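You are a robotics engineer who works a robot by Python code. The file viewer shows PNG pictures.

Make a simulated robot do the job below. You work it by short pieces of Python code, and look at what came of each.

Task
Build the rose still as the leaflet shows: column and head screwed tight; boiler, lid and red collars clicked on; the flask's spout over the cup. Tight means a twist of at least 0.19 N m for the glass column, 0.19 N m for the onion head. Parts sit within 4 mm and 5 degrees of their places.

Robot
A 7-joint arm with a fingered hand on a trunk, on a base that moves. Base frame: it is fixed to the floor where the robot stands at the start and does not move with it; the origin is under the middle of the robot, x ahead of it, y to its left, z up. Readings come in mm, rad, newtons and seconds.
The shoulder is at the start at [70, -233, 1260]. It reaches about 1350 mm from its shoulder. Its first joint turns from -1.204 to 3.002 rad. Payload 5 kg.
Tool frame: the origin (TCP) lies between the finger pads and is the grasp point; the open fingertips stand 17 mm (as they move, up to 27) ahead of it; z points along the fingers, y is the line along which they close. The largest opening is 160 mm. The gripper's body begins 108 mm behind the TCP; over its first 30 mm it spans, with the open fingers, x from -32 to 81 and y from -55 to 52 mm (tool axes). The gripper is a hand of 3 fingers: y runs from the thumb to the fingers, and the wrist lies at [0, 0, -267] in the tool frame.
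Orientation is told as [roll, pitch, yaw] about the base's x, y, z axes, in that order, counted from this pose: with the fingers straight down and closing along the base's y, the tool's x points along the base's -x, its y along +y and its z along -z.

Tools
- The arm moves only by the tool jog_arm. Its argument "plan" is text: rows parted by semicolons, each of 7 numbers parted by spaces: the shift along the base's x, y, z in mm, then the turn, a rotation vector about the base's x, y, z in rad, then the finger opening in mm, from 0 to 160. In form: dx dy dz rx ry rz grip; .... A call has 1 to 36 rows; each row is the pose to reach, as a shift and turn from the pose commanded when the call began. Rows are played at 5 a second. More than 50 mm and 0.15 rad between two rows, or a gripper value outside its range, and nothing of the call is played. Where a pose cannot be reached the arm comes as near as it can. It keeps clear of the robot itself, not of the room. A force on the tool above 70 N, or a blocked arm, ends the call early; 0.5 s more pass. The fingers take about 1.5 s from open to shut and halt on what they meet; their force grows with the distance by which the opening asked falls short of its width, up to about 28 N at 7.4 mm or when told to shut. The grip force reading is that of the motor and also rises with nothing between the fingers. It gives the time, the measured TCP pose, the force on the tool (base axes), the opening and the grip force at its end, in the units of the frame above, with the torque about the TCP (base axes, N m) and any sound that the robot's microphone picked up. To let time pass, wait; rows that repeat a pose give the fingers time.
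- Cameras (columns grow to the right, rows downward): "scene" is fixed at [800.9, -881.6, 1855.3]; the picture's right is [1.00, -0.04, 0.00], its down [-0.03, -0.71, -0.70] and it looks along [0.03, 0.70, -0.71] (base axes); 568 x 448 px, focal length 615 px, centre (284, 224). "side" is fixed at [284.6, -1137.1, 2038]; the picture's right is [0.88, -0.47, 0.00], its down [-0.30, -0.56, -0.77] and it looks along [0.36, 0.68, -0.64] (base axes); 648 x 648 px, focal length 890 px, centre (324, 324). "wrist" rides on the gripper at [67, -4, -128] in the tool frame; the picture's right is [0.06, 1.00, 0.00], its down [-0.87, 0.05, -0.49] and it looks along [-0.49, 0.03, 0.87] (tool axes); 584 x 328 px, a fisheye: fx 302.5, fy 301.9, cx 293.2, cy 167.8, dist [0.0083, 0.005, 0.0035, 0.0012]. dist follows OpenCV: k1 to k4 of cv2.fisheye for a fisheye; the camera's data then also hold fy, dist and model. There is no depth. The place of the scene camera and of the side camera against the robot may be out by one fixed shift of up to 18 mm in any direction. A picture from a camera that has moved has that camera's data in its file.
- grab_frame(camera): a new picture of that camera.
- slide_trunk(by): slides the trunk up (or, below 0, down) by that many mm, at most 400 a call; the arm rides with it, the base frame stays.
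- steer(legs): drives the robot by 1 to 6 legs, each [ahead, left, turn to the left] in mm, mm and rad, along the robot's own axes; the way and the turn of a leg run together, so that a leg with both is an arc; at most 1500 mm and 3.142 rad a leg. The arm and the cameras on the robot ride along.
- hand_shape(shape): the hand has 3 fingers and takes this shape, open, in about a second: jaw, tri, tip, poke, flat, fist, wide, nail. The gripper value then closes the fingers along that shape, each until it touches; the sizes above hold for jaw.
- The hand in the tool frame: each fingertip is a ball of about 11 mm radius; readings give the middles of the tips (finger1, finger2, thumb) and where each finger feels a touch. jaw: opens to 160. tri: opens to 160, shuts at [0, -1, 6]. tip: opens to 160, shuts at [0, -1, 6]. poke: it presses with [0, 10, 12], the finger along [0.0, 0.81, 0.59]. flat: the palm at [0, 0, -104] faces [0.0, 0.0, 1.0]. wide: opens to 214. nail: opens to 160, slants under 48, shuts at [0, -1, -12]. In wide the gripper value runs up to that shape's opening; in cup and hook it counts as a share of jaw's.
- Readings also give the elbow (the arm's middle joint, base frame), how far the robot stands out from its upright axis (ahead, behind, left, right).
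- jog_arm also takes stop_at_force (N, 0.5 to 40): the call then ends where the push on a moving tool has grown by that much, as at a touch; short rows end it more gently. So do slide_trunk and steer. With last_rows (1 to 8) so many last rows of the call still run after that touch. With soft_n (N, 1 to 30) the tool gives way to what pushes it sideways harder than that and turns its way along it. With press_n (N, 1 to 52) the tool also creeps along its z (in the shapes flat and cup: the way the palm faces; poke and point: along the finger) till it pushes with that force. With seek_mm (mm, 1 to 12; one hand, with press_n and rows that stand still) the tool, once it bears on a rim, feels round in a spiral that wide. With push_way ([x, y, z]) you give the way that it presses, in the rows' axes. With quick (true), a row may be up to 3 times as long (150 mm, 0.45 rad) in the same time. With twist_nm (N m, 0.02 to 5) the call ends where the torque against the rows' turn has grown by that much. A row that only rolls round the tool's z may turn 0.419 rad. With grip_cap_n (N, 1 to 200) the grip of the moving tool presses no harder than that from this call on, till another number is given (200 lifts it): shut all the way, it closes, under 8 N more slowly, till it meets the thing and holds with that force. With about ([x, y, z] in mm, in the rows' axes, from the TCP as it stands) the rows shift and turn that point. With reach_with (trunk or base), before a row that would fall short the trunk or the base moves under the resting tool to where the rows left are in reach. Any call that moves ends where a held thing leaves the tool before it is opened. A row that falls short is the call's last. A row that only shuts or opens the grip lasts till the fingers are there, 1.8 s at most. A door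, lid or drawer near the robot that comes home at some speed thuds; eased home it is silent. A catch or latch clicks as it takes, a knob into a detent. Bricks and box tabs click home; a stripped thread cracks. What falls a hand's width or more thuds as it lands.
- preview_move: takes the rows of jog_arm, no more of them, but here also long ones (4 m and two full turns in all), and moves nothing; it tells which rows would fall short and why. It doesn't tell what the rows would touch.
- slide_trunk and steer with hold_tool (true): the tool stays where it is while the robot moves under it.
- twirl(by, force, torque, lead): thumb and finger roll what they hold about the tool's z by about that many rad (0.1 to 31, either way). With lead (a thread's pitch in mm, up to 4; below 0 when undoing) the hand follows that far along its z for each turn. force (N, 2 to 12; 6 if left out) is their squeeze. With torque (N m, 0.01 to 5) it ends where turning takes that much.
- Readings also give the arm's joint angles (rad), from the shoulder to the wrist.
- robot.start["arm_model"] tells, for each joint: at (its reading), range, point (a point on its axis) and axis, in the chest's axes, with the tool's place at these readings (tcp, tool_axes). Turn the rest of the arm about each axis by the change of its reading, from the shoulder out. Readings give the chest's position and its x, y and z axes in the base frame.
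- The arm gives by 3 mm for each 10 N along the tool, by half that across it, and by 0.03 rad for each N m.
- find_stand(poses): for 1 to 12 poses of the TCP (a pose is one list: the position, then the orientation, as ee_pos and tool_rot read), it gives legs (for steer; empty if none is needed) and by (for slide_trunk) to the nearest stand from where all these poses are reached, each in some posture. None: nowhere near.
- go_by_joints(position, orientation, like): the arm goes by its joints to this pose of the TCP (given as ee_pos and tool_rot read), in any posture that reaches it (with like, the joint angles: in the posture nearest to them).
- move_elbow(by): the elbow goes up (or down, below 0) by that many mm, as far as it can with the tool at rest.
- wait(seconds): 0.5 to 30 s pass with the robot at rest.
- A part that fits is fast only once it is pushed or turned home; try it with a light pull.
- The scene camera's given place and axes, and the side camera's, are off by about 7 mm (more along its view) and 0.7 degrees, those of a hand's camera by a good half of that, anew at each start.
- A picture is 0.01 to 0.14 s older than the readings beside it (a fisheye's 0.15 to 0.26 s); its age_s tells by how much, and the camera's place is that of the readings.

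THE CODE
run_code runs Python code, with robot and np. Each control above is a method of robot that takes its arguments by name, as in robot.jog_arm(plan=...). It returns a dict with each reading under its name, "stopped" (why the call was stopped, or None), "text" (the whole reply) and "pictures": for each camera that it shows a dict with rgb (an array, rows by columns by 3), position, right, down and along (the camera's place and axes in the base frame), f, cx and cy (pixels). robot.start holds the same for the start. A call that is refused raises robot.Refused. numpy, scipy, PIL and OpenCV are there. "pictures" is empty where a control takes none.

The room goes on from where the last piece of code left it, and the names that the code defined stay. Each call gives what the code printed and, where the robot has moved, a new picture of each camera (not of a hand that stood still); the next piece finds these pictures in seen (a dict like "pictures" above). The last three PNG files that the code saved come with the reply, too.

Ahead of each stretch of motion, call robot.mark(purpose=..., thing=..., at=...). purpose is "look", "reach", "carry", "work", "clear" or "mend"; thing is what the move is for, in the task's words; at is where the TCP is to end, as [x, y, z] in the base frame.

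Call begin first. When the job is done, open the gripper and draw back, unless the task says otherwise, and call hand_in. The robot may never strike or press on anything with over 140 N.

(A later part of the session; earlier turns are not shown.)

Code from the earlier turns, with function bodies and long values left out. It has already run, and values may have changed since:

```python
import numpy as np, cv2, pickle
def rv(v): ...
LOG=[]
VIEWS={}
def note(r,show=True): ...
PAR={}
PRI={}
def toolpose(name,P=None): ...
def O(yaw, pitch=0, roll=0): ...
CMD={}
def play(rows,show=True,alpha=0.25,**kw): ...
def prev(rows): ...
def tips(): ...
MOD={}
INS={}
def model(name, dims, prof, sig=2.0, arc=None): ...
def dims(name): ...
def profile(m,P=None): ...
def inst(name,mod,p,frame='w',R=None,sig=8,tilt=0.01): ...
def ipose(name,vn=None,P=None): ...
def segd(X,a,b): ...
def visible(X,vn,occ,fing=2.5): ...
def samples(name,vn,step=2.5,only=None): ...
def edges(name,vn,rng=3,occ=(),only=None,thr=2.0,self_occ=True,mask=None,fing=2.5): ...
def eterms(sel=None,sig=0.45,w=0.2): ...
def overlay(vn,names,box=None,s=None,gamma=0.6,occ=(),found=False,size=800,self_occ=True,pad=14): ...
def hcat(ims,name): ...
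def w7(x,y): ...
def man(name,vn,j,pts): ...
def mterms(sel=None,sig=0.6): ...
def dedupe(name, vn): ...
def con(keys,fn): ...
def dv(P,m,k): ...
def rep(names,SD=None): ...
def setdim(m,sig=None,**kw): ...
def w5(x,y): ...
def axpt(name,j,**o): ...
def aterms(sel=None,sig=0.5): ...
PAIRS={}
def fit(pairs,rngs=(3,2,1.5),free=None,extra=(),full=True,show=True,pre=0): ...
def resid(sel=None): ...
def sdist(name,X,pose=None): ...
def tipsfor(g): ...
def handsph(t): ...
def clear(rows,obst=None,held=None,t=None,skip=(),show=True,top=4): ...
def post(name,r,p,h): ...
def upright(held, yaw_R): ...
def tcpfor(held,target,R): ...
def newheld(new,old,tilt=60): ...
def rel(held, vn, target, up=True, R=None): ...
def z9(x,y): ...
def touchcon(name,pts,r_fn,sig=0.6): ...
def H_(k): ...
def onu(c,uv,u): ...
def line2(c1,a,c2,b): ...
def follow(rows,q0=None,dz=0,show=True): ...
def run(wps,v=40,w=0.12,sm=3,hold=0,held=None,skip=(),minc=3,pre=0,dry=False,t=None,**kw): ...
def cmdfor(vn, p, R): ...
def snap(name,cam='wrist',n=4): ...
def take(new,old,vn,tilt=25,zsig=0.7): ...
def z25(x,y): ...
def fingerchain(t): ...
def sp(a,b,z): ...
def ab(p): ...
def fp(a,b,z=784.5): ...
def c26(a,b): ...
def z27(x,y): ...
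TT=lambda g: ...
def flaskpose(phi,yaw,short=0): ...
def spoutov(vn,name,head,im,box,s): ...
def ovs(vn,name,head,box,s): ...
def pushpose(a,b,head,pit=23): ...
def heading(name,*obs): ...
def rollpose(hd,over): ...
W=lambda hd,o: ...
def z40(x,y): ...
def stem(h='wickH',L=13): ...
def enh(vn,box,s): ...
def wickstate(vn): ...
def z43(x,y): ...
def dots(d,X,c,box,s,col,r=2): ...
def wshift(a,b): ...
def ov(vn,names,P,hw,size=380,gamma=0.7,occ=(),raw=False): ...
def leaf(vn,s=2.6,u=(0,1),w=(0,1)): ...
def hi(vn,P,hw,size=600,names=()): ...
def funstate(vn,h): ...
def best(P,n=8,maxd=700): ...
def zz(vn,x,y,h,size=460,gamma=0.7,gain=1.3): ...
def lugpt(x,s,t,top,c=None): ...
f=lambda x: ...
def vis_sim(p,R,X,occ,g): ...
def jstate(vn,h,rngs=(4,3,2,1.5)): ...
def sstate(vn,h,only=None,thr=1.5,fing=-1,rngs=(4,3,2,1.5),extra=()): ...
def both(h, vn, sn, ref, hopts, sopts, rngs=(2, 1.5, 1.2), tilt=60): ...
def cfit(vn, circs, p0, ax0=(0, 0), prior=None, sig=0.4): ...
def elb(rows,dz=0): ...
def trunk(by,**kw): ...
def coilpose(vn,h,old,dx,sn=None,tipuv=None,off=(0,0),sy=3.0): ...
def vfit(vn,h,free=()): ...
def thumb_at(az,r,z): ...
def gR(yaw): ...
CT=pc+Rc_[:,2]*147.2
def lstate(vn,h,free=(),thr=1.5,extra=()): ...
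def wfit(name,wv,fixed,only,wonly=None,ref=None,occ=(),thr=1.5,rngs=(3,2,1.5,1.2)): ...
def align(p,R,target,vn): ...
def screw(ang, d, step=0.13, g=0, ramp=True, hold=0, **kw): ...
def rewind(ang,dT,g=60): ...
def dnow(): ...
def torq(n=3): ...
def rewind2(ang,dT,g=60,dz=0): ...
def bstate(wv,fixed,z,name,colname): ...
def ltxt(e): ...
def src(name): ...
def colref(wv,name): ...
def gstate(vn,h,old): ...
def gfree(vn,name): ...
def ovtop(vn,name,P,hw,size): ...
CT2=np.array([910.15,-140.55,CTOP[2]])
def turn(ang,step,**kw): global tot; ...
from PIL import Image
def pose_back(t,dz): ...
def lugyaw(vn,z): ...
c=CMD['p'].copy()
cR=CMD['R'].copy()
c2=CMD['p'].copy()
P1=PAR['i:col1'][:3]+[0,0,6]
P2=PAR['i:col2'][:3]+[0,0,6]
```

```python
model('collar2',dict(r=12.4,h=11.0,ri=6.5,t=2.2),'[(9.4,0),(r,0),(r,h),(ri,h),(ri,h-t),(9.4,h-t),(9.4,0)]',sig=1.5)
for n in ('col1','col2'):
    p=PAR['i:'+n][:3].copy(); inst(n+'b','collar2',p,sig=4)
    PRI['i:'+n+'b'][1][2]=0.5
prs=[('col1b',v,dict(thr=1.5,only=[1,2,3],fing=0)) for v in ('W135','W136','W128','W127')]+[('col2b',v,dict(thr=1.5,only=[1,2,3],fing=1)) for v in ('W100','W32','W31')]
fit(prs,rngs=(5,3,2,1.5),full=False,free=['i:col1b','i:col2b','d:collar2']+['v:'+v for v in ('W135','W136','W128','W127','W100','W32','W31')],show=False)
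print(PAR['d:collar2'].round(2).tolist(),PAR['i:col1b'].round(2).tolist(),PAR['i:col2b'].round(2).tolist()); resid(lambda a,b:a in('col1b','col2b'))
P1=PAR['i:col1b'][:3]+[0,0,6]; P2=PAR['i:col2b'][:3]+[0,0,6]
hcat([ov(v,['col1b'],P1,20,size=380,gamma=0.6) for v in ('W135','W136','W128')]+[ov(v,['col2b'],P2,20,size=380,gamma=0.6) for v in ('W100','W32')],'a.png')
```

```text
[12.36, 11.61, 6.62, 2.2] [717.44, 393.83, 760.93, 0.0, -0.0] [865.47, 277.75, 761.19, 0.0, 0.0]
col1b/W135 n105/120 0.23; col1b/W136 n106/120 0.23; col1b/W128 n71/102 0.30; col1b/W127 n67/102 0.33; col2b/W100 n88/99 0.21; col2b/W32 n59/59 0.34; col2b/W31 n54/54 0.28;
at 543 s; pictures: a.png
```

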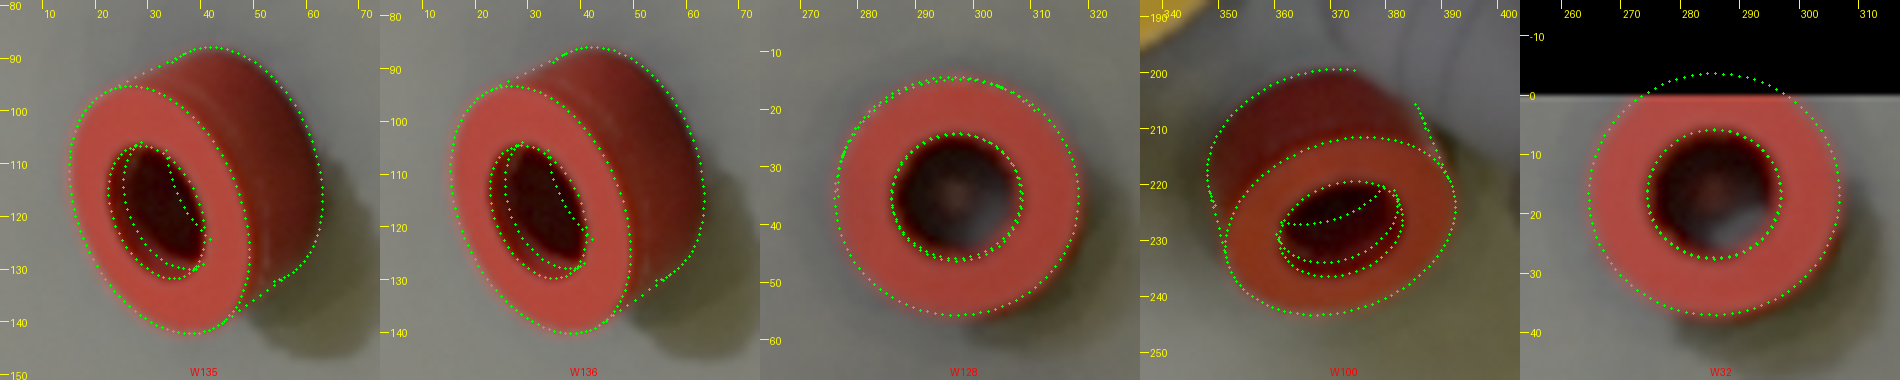

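```python
for n in ('col1','col2'):
    inst(n,'collar2',PAR['i:'+n+'b'][:3].copy(),sig=3); PRI['i:'+n][1][2]=0.5
c=CMD['p'].copy(); cR=CMD['R'].copy(); back=-cR[:,2]
print(src('gR'))
Rg=gR(0); C2=PAR['i:col2'][:3].copy()
pg=np.array([C2[0],C2[1],778.6+12.5-6])-Rg@np.array([0,2.2,6]); pg[2]=779
wps=[(c+back*50,cR,112,25),(c+back*92,O(-18,28),106),(c+back*92+[-8,70,0],O(-8,10),80),([850,120,890],Rg,50),(pg+[0,-15,60],Rg,42),(pg+[0,0,26],Rg,42,25)]
robot.mark(purpose='reach',thing='red collar',at=pg.tolist())
r=run(wps,hold=3)
snap('W156','wrist',4)
```

```text
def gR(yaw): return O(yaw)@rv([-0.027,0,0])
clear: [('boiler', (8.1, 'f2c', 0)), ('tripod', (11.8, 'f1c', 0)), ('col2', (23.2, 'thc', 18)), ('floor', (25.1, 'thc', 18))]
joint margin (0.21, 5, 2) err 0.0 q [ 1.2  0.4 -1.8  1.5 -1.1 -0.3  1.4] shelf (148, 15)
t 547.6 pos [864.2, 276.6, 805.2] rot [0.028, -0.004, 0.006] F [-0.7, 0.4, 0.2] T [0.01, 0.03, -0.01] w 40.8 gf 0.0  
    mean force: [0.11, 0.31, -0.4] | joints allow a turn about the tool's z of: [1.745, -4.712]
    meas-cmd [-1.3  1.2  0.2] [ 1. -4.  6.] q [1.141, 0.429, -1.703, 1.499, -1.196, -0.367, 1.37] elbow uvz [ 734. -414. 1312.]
at 548 s; pictures: scene, wrist, side
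```

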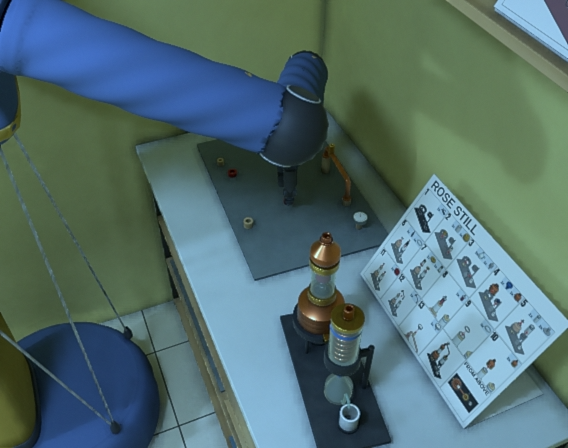

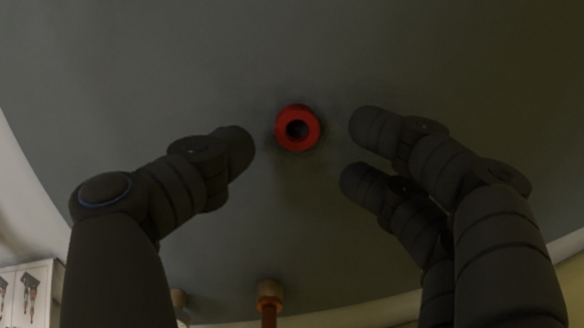

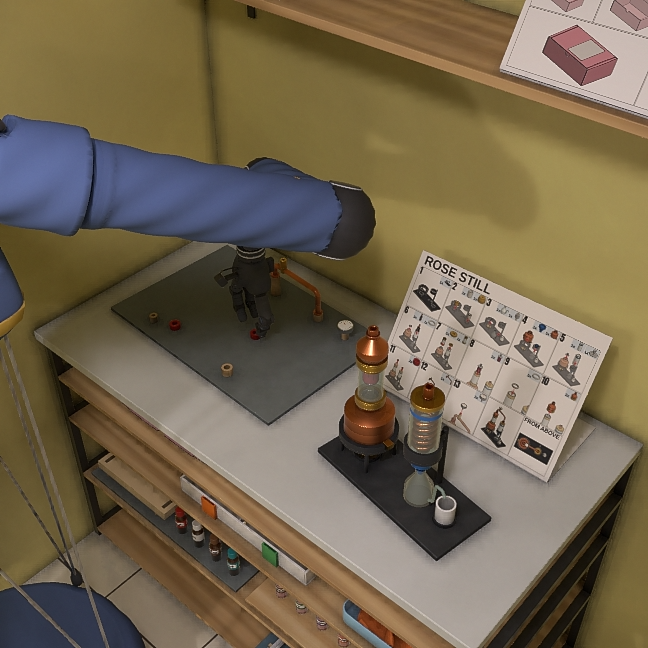

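```python
setdim('collar2',sig=0.1,r=12.4,h=11.6,ri=6.6,t=2.3)
def colfit(n,vn,size=500):
    fit([(n,vn,dict(thr=1.5,only=[1,2,3],fing=0))],rngs=(6,4,2,1.5),full=False,free=['v:'+vn],show=False)
    tp,tR=toolpose(vn); p,R=ipose(n,vn)
    print('v',PAR['v:'+vn].round(2).tolist(),'true tcp',tp.round(1).tolist(),'collar',p.round(1).tolist(),'tilt',(tR[:2,2]*1000).round(0)); resid(lambda a,b:b==vn)
    return ov(vn,[n],p+[0,0,6],22,size=size,gamma=0.6)
colfit('col2','W156').save('a.png'); print(tips(), pg)
```

```text
v [0.23, 1.32, 0.07, 0.15, 0.14, 0.0] true tcp [865.3, 278.0, 804.5] collar [865.5, 277.7, 761.2] tilt [ 2. 28.]
col2/W156 n99/118 0.27; 
[[ 15.3  31.    7.5]
 [-14.9  30.4   6.8]
 [ -0.3 -32.8   4.9]] [865.5 275.4 779. ]
at 548 s; pictures: a.png
```

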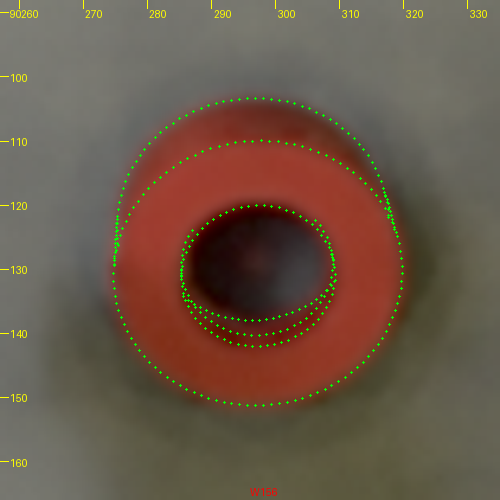

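```python
Rg=O(0)@rv([-0.038,0,0]); C2=PAR['i:col2'][:3].copy()
pt=C2-Rg@np.array([0,1.7,6]); pt[2]=779.0
p1,R1=cmdfor('W156',pt,Rg); print(p1-CMD['p'])
robot.mark(purpose='reach',thing='red collar',at=pt.tolist())
c=CMD['p'].copy()
rows=[((c+p1)/2*[1,1,0]+[0,0,c[2]-9],R1,40)]+[(p1+[0,0,z],R1,38) for z in (10,5.5,3,1.5,0.3,-0.8,-1.8)]
r=play(rows,stop_at_force=2)
snap('W157','wrist',4)
colfit('col2','W157').save('a.png'); print(tips())
```

```text
[  0.2  -2.2 -25.5]
t 549.8 pos [864.3, 275.7, 779.5] rot [0.035, 0.0, -0.003] F [-0.3, 0.5, 0.6] T [-0.04, 0.0, 0.0] w 37.8 gf 0.0 STOP: stopped in row 7: the force on the tool changed by as much as was asked; the commanded pose now lies on the row's line, as far along as the tool got
    touch: [-, -, [-2.2, -35.2, 18.8]] | joints allow a turn about the tool's z of: [1.745, -4.712] | stopped in row 7: the force on the tool changed by as much as was asked; the commanded pose now lies on the row's line, as far along as the tool got
    meas-cmd [-1.4  2.5  1.8] [-2. -2.  3.] q [1.112, 0.428, -1.705, 1.466, -1.155, -0.374, 1.339] elbow uvz [ 725. -415. 1297.]
v [0.41, -0.47, -0.2, -0.03, 0.16, -0.01] true tcp [865.0, 274.9, 779.3] collar [865.5, 277.7, 761.2] tilt [-2. 36.]
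col2/W157 n117/135 0.29; 
[[ 14.8  30.1   6.9]
 [-14.6  28.9   7.2]
 [ -0.4 -31.1   5. ]]
at 550 s; pictures: scene, wrist, side, a.png
```

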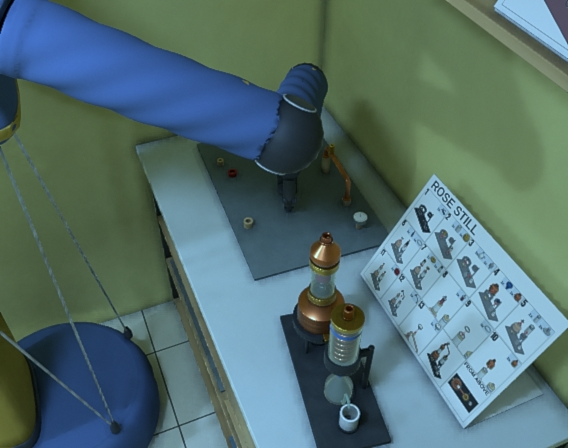

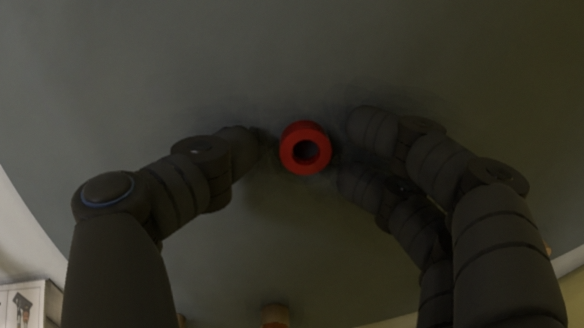

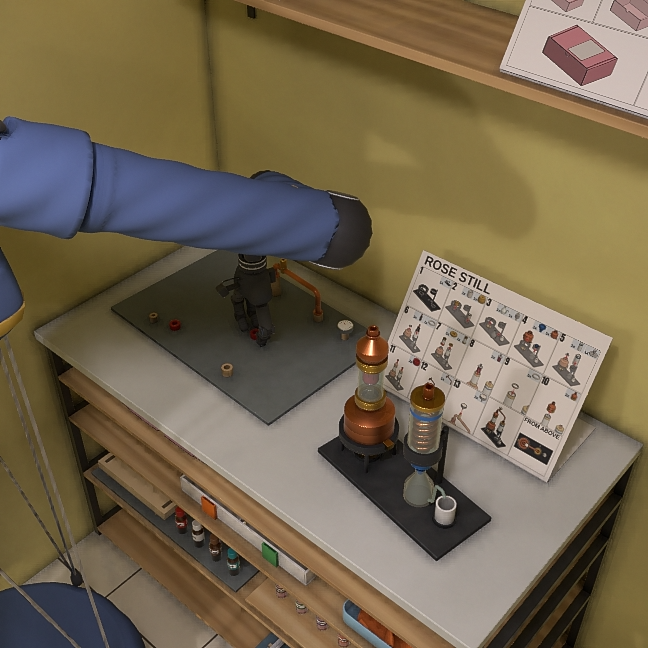

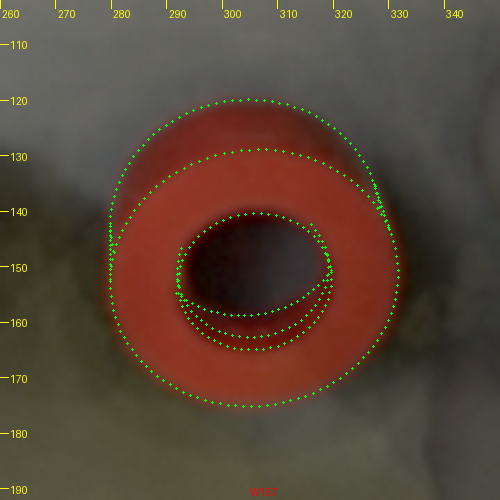

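```python
c=CMD['p']+np.array([0.2,0.3,-0.5]); cR=CMD['R'].copy()
r=play([(c,cR,36),(c,cR,0)],grip_cap_n=7)
print(tips())
robot.mark(purpose='carry',thing='red collar',at=(c+[0,0,24]).tolist())
c=CMD['p'].copy(); cR=CMD['R'].copy()
r=play([(c+[0,0,z],cR,0) for z in (3,9,17,24)])
snap('W158','wrist',4)
print(src('newheld')); print(src('take')); print(src('upright')); print(src('tcpfor'))
```

```text
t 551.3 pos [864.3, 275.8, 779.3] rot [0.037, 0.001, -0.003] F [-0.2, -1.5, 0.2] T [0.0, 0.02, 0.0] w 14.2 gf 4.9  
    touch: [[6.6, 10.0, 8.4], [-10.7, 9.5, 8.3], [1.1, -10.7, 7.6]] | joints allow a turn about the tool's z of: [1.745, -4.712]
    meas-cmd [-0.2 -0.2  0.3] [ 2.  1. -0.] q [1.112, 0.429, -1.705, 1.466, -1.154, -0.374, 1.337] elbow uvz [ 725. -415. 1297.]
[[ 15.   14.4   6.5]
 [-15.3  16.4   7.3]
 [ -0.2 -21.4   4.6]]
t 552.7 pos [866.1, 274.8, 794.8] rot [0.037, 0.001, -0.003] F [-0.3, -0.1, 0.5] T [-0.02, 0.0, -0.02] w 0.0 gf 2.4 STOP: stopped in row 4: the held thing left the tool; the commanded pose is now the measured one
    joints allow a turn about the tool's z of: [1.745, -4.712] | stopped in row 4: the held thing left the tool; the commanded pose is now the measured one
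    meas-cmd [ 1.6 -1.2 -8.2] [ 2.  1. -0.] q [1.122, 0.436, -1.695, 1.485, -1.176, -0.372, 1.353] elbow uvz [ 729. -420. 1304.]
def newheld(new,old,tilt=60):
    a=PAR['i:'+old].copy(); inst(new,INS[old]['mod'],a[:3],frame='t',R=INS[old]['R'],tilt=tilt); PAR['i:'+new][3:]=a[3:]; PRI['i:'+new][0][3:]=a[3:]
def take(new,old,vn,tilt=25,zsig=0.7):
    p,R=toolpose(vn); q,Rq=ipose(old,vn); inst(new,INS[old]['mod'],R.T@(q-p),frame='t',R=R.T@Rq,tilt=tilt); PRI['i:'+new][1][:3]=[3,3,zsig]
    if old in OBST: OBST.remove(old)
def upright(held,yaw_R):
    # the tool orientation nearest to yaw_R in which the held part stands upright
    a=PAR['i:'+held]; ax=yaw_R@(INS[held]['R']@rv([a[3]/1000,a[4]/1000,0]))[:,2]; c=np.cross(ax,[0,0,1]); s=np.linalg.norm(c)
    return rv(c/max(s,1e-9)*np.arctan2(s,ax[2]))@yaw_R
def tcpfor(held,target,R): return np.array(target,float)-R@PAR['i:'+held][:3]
at 553 s; pictures: scene, wrist, side
```

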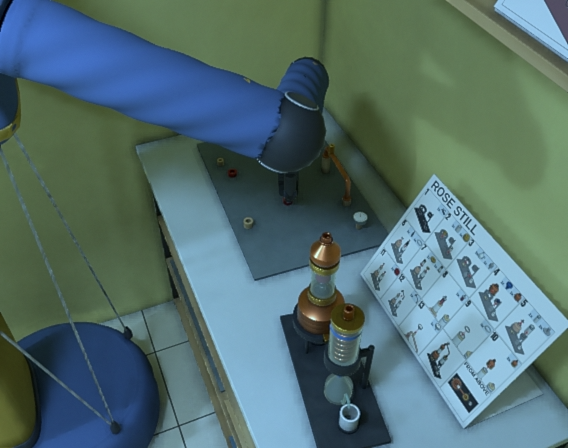

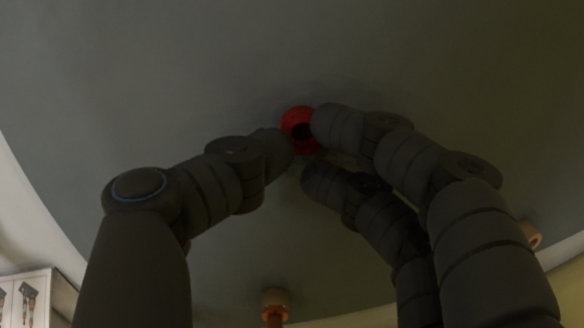

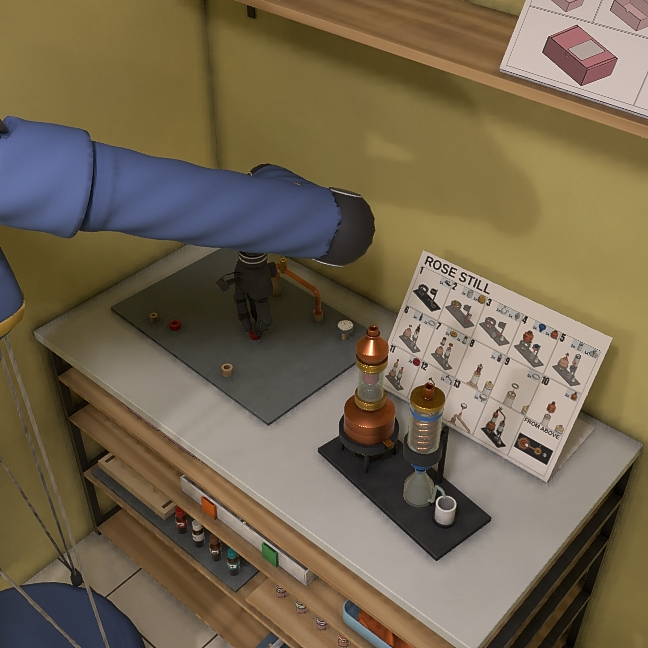

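```python
b=clear([(CMD['p'],CMD['R'],160)],t=tipsfor(160),top=4,skip=('col2',))
robot.mark(purpose='mend',thing='red collar',at=[865.5,276,758.5])
r=note(robot.hand_shape(shape='nail')); CMD['g']=160
Rg=O(0)@rv([-0.008,0,0]); c=CMD['p'].copy()
rows=[(c+[-0.3,0.3,-3],Rg,110),(c+[-0.6,0.6,-7],Rg,70),(c+[-0.6,0.9,-12],Rg,44),(c+[-0.6,0.9,-18],Rg,36),(c+[-0.6,0.9,-22],Rg,34),(c+[-0.6,0.9,-22],Rg,34)]
r=play(rows)
snap('W159','wrist',4); print(tips())
inst('col2','collar2',PAR['i:col2'][:3].copy(),sig=6); PRI['i:col2'][1][2]=0.3
fit([('col2','W159',dict(thr=1.5,only=[1,2,3],fing=0))],rngs=(12,8,4,2,1.5),full=False,free=['i:col2'],show=False)
colfit('col2','W159').save('a.png')
```

```text
clear: [('floor', (12.4, 'thc', 0)), ('o_pipe0', (73.3, 'f2b', 0)), ('o_pipe1', (73.9, 'f2b', 0)), ('o_pipe2', (78.2, 'f2a', 0))]
t 553.6 pos [866.0, 274.8, 795.0] rot [0.037, 0.001, -0.003] F [-0.9, -0.2, -1.0] T [0.03, 0.0, -0.01] w 150.8 gf 0.0  
t 555.3 pos [864.6, 274.7, 775.6] rot [-0.006, 0.002, -0.004] F [-1.1, -5.6, 11.6] T [-0.82, 0.02, -0.07] w 74.4 gf 0.1  
    touch: [-, -, [-1.4, -67.0, 15.7]] | joints allow a turn about the tool's z of: [1.745, -4.712]
    meas-cmd [-0.9 -1.   2.8] [-14.   2.  -4.] q [1.112, 0.398, -1.707, 1.426, -1.196, -0.375, 1.347] elbow uvz [ 731. -399. 1293.]
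[[ 14.2  41.4  -0.2]
 [-14.6  32.7 -10. ]
 [  0.4 -59.7   4.2]]
v [-0.28, -0.05, 0.61, -0.05, 0.1, 0.01] true tcp [865.0, 275.2, 775.2] collar [862.8, 278.0, 761.1] tilt [-2. -7.]
col2/W159 n117/139 0.33;
at 556 s; pictures: scene, wrist, side, a.png
```

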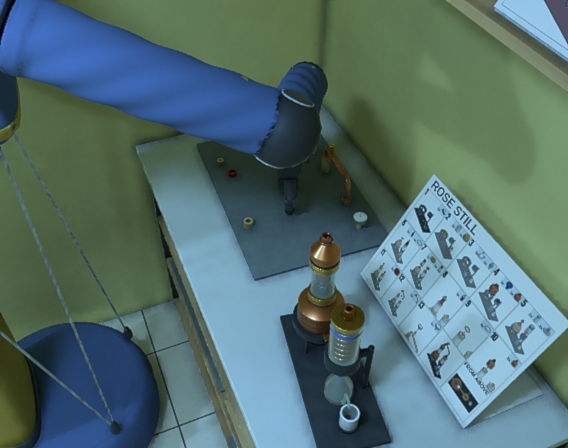

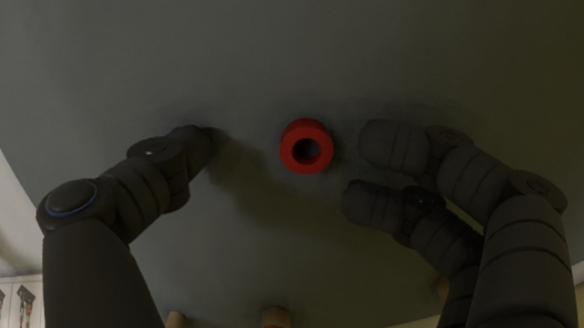

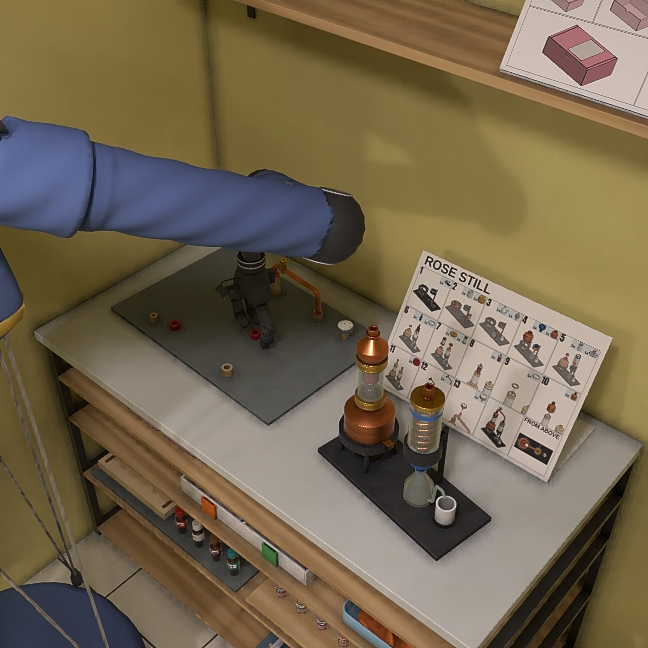

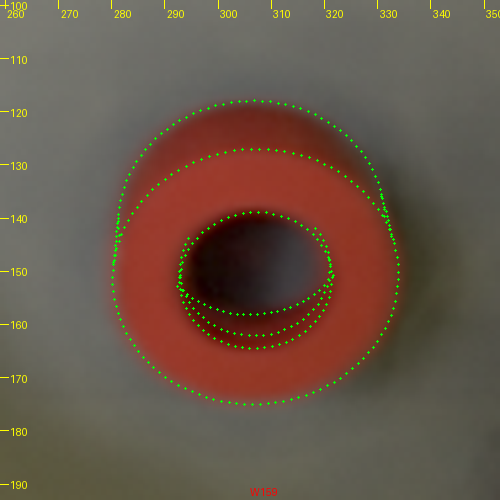

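```python
Rg=O(0)@rv([-0.008,0,0]); C2=PAR['i:col2'][:3].copy()
c=np.array([C2[0],C2[1]-2.0,782.5])
r=play([(CMD['p']*[1,1,0]+[0,0,779.5],Rg,60),(c,Rg,36),(c,Rg,34),(c,Rg,34)])
snap('W160','wrist',4); print(tips())
colfit('col2','W160').save('a.png')
```

```text
t 557.5 pos [861.8, 276.9, 780.8] rot [0.009, 0.001, -0.004] F [-0.8, 0.0, 0.1] T [-0.02, -0.02, 0.01] w 34.6 gf 0.0  
    mean force: [-0.27, 0.41, 0.01] | joints allow a turn about the tool's z of: [1.745, -4.712]
    meas-cmd [-1.   0.9 -1.7] [ 1.  1. -4.] q [1.112, 0.41, -1.702, 1.454, -1.192, -0.382, 1.356] elbow uvz [ 732. -407. 1297.]
[[ 15.   28.4 -11.4]
 [-15.4  26.2 -12.6]
 [ -0.4 -29.2 -13.2]]
v [-0.75, 0.57, -0.08, 0.0, 0.16, 0.01] true tcp [861.2, 277.2, 780.9] collar [862.8, 278.0, 761.1] tilt [-2.  8.]
col2/W160 n113/135 0.33;
at 557 s; pictures: scene, wrist, side, a.png
```

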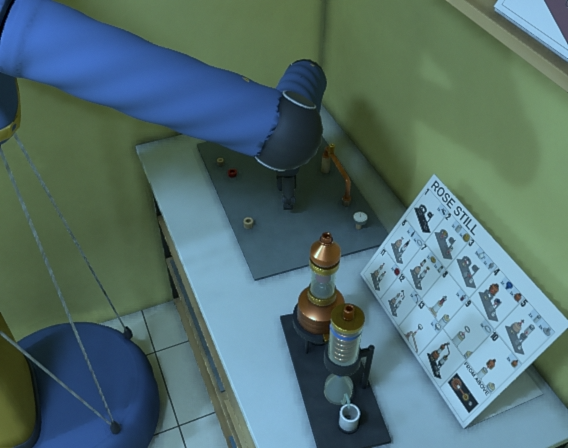

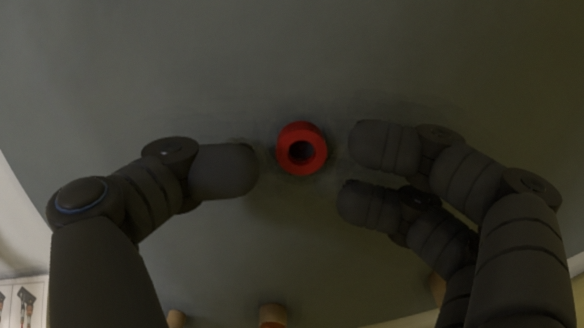

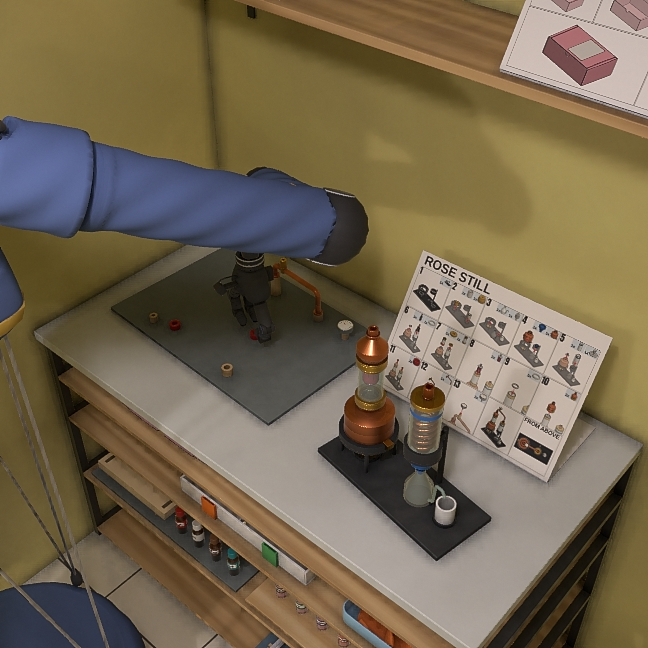

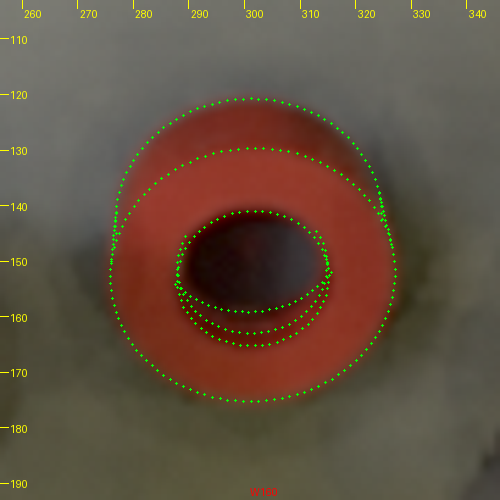

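```python
pt=C2-Rg@np.array([0,1.7,-12]); pt[2]=759.5
p1,R1=cmdfor('W160',pt,Rg); print(p1-CMD['p'])
robot.mark(purpose='reach',thing='red collar',at=pt.tolist())
rows=[(p1+[0,0,z],R1,34) for z in (13,6,2,0.3)]
r=play(rows)
r=play([(CMD['p'],CMD['R'],34)]*3,press_n=3)
snap('W161','wrist',4); print(tips())
colfit('col2','W161').save('a.png')
```

```text
[  1.6  -0.8 -21.4]
t 558.5 pos [863.0, 275.9, 760.4] rot [0.009, 0.001, -0.004] F [0.2, -0.7, -0.1] T [0.0, 0.0, 0.0] w 34.2 gf 0.0  
    joints allow a turn about the tool's z of: [1.92, -4.712]
    meas-cmd [-1.5  0.8 -1. ] [ 1.  3. -8.] q [1.091, 0.4, -1.707, 1.412, -1.164, -0.384, 1.321] elbow uvz [ 727. -401. 1285.]
t 559.3 pos [863.9, 276.4, 759.1] rot [0.009, 0.001, -0.004] F [0.7, 0.1, 3.1] T [-0.01, 0.0, -0.01] w 34.2 gf 0.1  
    mean force: [0.09, 0.06, 0.48] | touch: [[14.4, 20.9, -1.5], [-15.8, 20.7, -0.9], [0.5, -28.9, -1.1]] | joints allow a turn about the tool's z of: [1.92, -4.712]
    meas-cmd [-0.6  1.3 -2.3] [ 1.  3. -8.] q [1.091, 0.398, -1.707, 1.408, -1.161, -0.384, 1.318] elbow uvz [ 728. -398. 1286.]
[[ 14.5  27.5 -12.3]
 [-15.4  27.9 -12.5]
 [ -0.4 -29.2 -13.2]]
v [-0.62, -0.69, -0.55, 0.03, 0.21, 0.01] true tcp [863.8, 275.8, 758.2] collar [862.8, 278.0, 761.1] tilt [-2.  8.]
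col2/W161 n136/156 0.32;
at 559 s; pictures: scene, wrist, side, a.png
```

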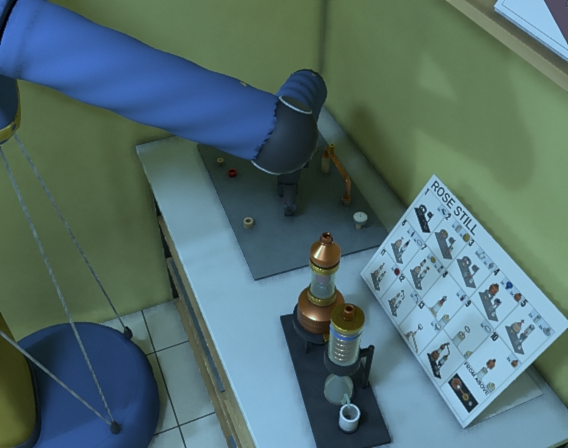

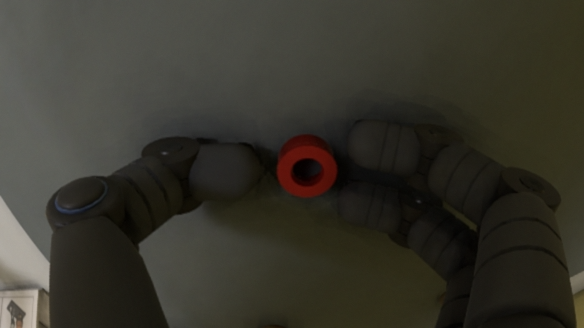

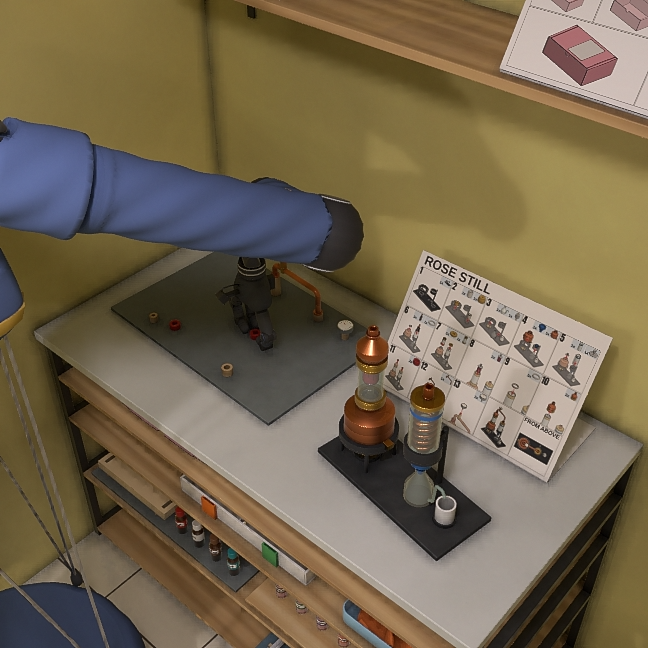

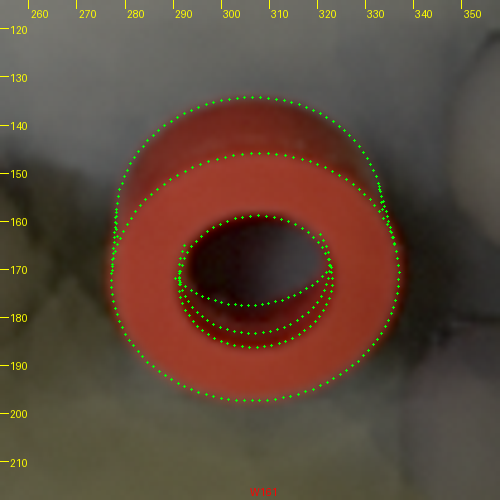

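```python
r=play([(CMD['p'],CMD['R'],0)],press_n=3,grip_cap_n=5)
print(tips()); snap('W162','wrist',4)
take('cH','col2','W161',tilt=40,zsig=1.5)
def hfit(n,vn,rngs=(5,3,2,1.5)):
    fit([(n,vn,dict(thr=1.5,only=[1,2,3],fing=1))],rngs=rngs,full=False,free=['i:'+n],show=False)
    a=PAR['i:'+n]; ax=(INS[n]['R']@rv([a[3]/1000,a[4]/1000,0]))[:,2]
    print(n,'in hand',a.round(2).tolist(),'axis in tool',(ax*1000).round(0)); resid(lambda a,b:a==n and b==vn)
    return ov(vn,[n],ipose(n,vn)[0]+[0,0,6],25,size=500,gamma=0.6)
print(PAR['i:cH']); hfit('cH','W162').save('a.png')
```

```text
t 560.0 pos [863.8, 275.9, 758.7] rot [0.009, -0.001, -0.004] F [-1.4, -1.6, 1.6] T [-0.08, 0.01, -0.02] w 23.4 gf 0.1  
    touch: [-, -, [0.8, -24.3, -2.2]] | joints allow a turn about the tool's z of: [1.92, -4.712]
    meas-cmd [-0.1 -0.5 -0.4] [-0. -2.  0.] q [1.089, 0.398, -1.707, 1.408, -1.161, -0.384, 1.318] elbow uvz [ 728. -398. 1286.]
[[ 14.8  20.2 -12.4]
 [-15.   20.3 -12.3]
 [ -0.8 -23.8 -14.2]]
[ 1.   2.2 -2.9  0.   0. ]
cH in hand [1.0, 1.51, -3.42, 4.99, -10.12] axis in tool [   12.     3. -1000.]
cH/W162 n121/133 0.29;
at 560 s; pictures: scene, wrist, side, a.png
```

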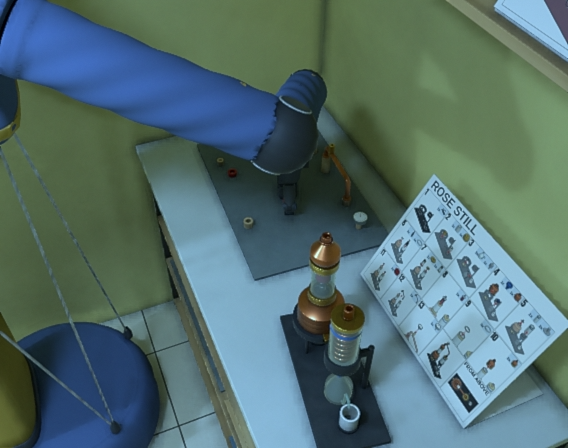

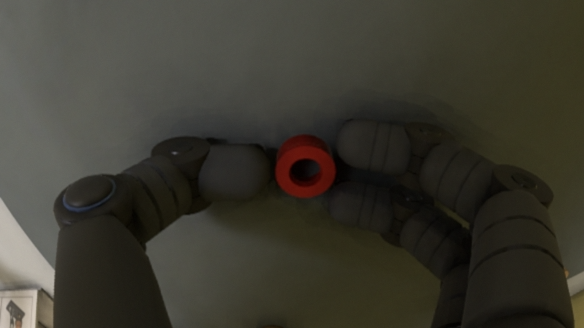

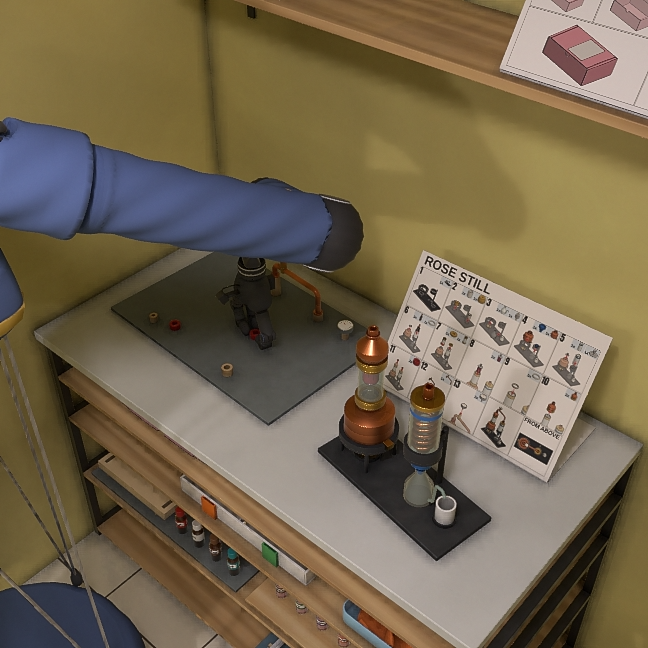

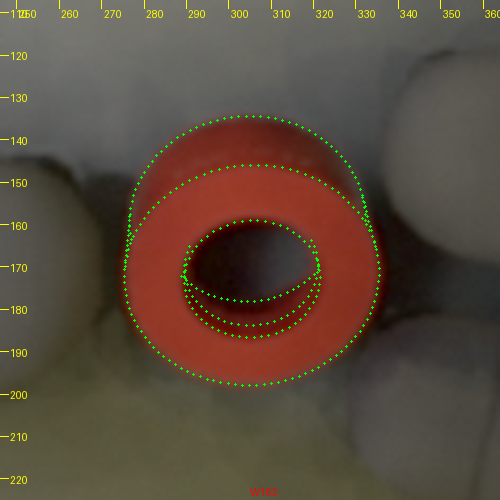

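```python
r=play([(CMD['p'],CMD['R'],0)]*3,press_n=3,grip_cap_n=5)
print(tips()); snap('W163','wrist',4)
newheld('cH2','cH',tilt=40); hfit('cH2','W163').save('a.png')
```

```text
t 561.0 pos [863.8, 276.2, 758.6] rot [0.009, 0.001, -0.004] F [0.0, -0.6, 2.1] T [0.02, 0.07, -0.01] w 13.5 gf 5.1  
    mean force: [0.04, -0.02, 2.57] | touch: [[10.2, 9.2, -6.7], [-9.7, 9.1, -8.1], [0.5, -12.8, -11.9]] | joints allow a turn about the tool's z of: [1.92, -4.712]
    meas-cmd [ 0.   0.3 -0.1] [ 0.  2. -0.] q [1.089, 0.398, -1.707, 1.408, -1.161, -0.384, 1.316] elbow uvz [ 728. -398. 1286.]
[[ 14.6  14.6 -11.8]
 [-14.8  15.8 -12.3]
 [ -0.5 -21.1 -13.7]]
cH2 in hand [0.4, 0.62, -3.8, -8.61, -16.17] axis in tool [   18.    17. -1000.]
cH2/W163 n88/88 0.34;
at 561 s; pictures: scene, wrist, side, a.png
```

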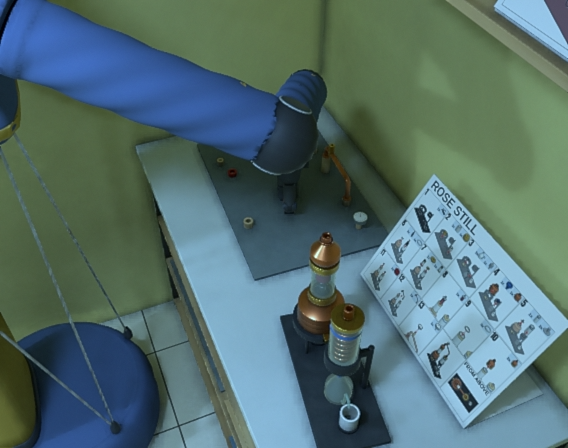

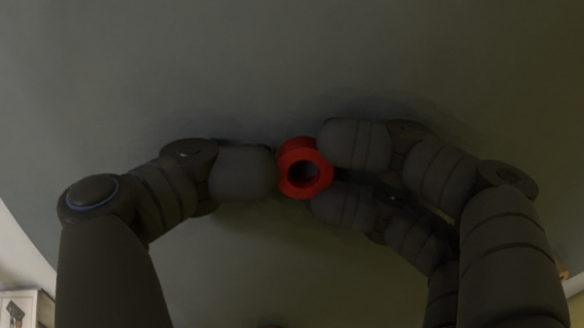

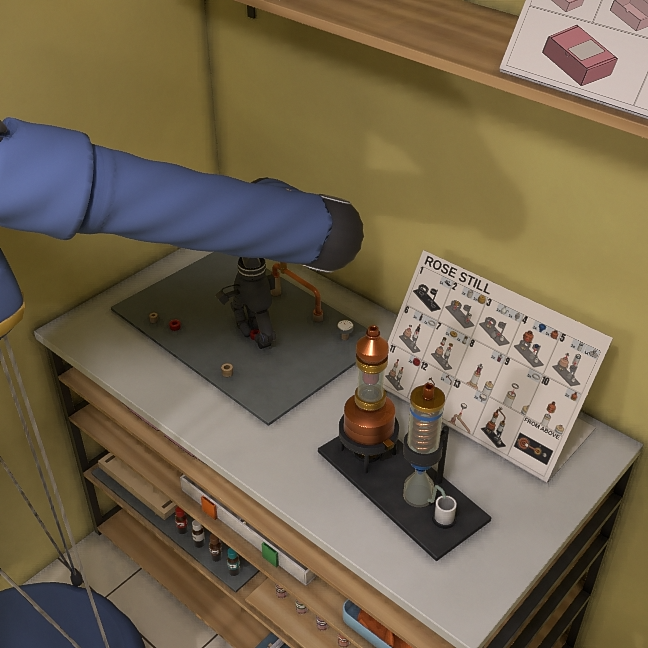

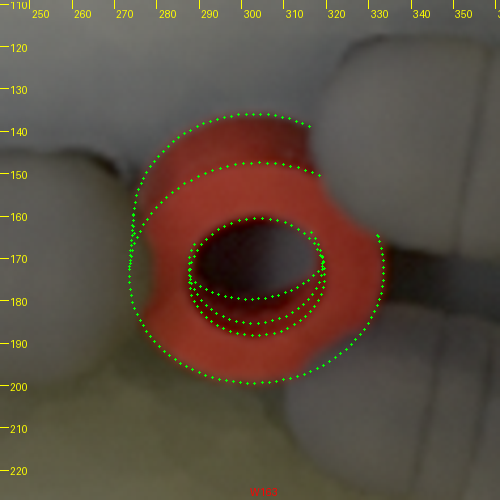

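```python
c=CMD['p'].copy(); cR=CMD['R'].copy()
robot.mark(purpose='carry',thing='red collar',at=(c+[0,0,20]).tolist())
r=play([(c+[0,0,z],cR,0) for z in (4,12,20,20)])
print(tips()); snap('W164','wrist',4)
newheld('cH3','cH2',tilt=60); hfit('cH3','W164').save('a.png')
```

```text
t 562.0 pos [864.5, 274.2, 777.9] rot [0.011, -0.001, -0.004] F [-0.7, 0.0, 0.2] T [-0.04, 0.0, 0.0] w 13.4 gf 5.0  
    touch: [[9.2, 7.5, -9.2], [-8.9, 8.5, -8.7], [0.1, -10.0, -13.3]] | joints allow a turn about the tool's z of: [1.745, -4.712]
    meas-cmd [ 0.7 -2.  -0.7] [ 2. -2. -0.] q [1.105, 0.41, -1.695, 1.445, -1.189, -0.386, 1.342] elbow uvz [ 728. -405. 1293.]
[[ 14.6  14.6 -11.8]
 [-14.8  15.8 -12.3]
 [ -0.5 -21.1 -13.7]]
cH3 in hand [0.13, 0.67, -3.76, -20.28, -30.43] axis in tool [  33.   29. -999.]
cH3/W164 n80/85 0.38;
at 562 s; pictures: scene, wrist, side, a.png
```

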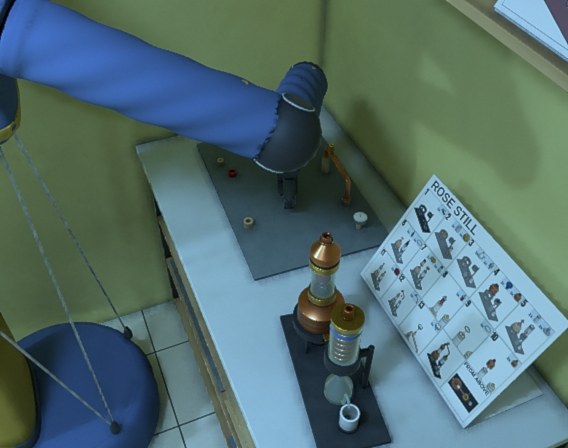

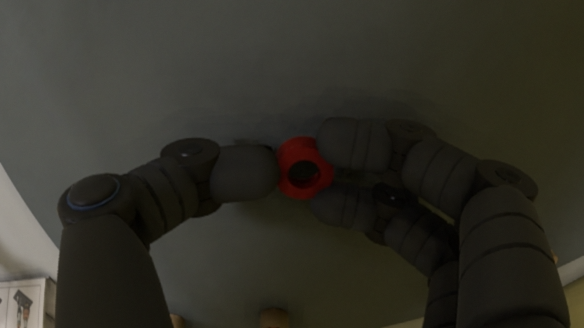

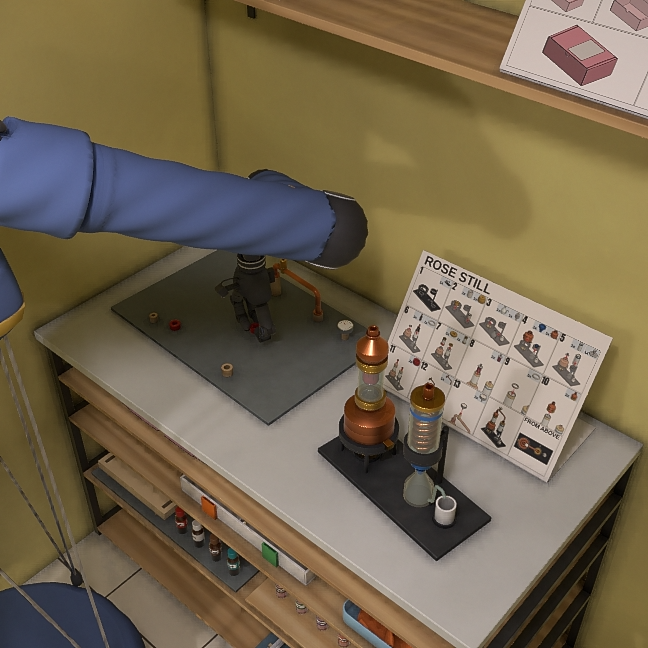

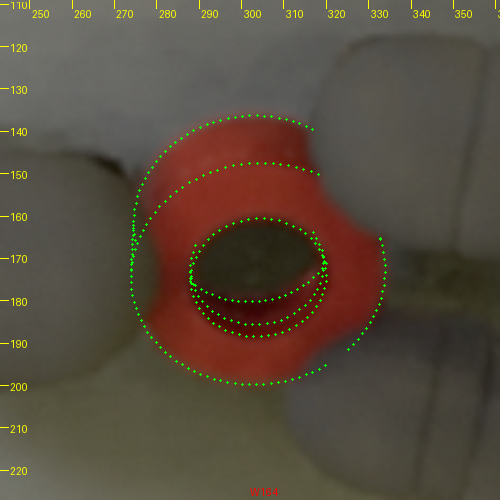

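```python
take('cH4','col2','W161',tilt=8,zsig=1.5); hfit('cH4','W164')
HT=np.array([CT2[0],CT2[1],1072.2])
Rc=upright('cH4',O(0)); pt=tcpfor('cH4',HT+[0,0,24],Rc); print(pt)
c=CMD['p'].copy()
wps=[(c+[0,-10,50],None,0),([880,120,980],Rc,0),([900,-40,1095],Rc,0),(pt+[-2,25,8],Rc,0),(pt,Rc,0,20)]
robot.mark(purpose='carry',thing='red collar',at=(pt+[0,0,-33]).tolist())
rows=run(wps,hold=3,held='cH4',dry=True); print(prev(rows))
r=run(wps,hold=3,held='cH4')
snap('W165','wrist',4); snap('S83','side',4); snap('C71','scene',4)
```

```text
cH4 in hand [0.48, 0.83, -3.97, -1.33, -4.21] axis in tool [    6.    10. -1000.]
cH4/W164 n81/87 0.41; 
[ 910.6 -141.3 1092.2]
clear: [('floor', (13.7, 'f2b', 0)), ('floor*', (19.5, 'held', 0)), ('head', (22.8, 'f1c', 19)), ('head*', (24.0, 'held', 19))]
joint margin (0.19, 5, 15) err 0.0 q [ 1.8  1.2 -2.1  2.  -1.3 -0.   1.2] shelf (60, 11)
20 rows
every row is in reach
fingertips at the last pose, as now bent (base frame): [[896.0, -127.0, 1103.0], [926.0, -126.0, 1103.0], [912.0, -163.0, 1104.0]]
clear: [('floor', (13.7, 'f2b', 0)), ('floor*', (19.5, 'held', 0)), ('head', (22.8, 'f1c', 19)), ('head*', (24.0, 'held', 19))]
joint margin (0.19, 5, 15) err 0.0 q [ 1.8  1.2 -2.1  2.  -1.3 -0.   1.2] shelf (60, 11)
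t 566.1 pos [911.7, -140.2, 1091.6] rot [0.007, 0.002, 0.005] F [-0.5, -1.4, -0.1] T [0.0, -0.01, -0.03] w 13.1 gf 4.9  
    mean force: [-0.26, -0.13, 0.05] | touch: [[8.9, 7.9, -9.1], [-8.9, 9.6, -9.3], [-0.1, -10.1, -13.1]] | joints allow a turn about the tool's z of: [1.745, -4.189]
    meas-cmd [ 1.1  1.1 -0.6] [-3. -4.  5.] q [1.752, 1.194, -1.979, 2.026, -1.323, -0.045, 1.162] elbow uvz [ 495. -727. 1562.]
at 566 s; pictures: scene, wrist, side
```

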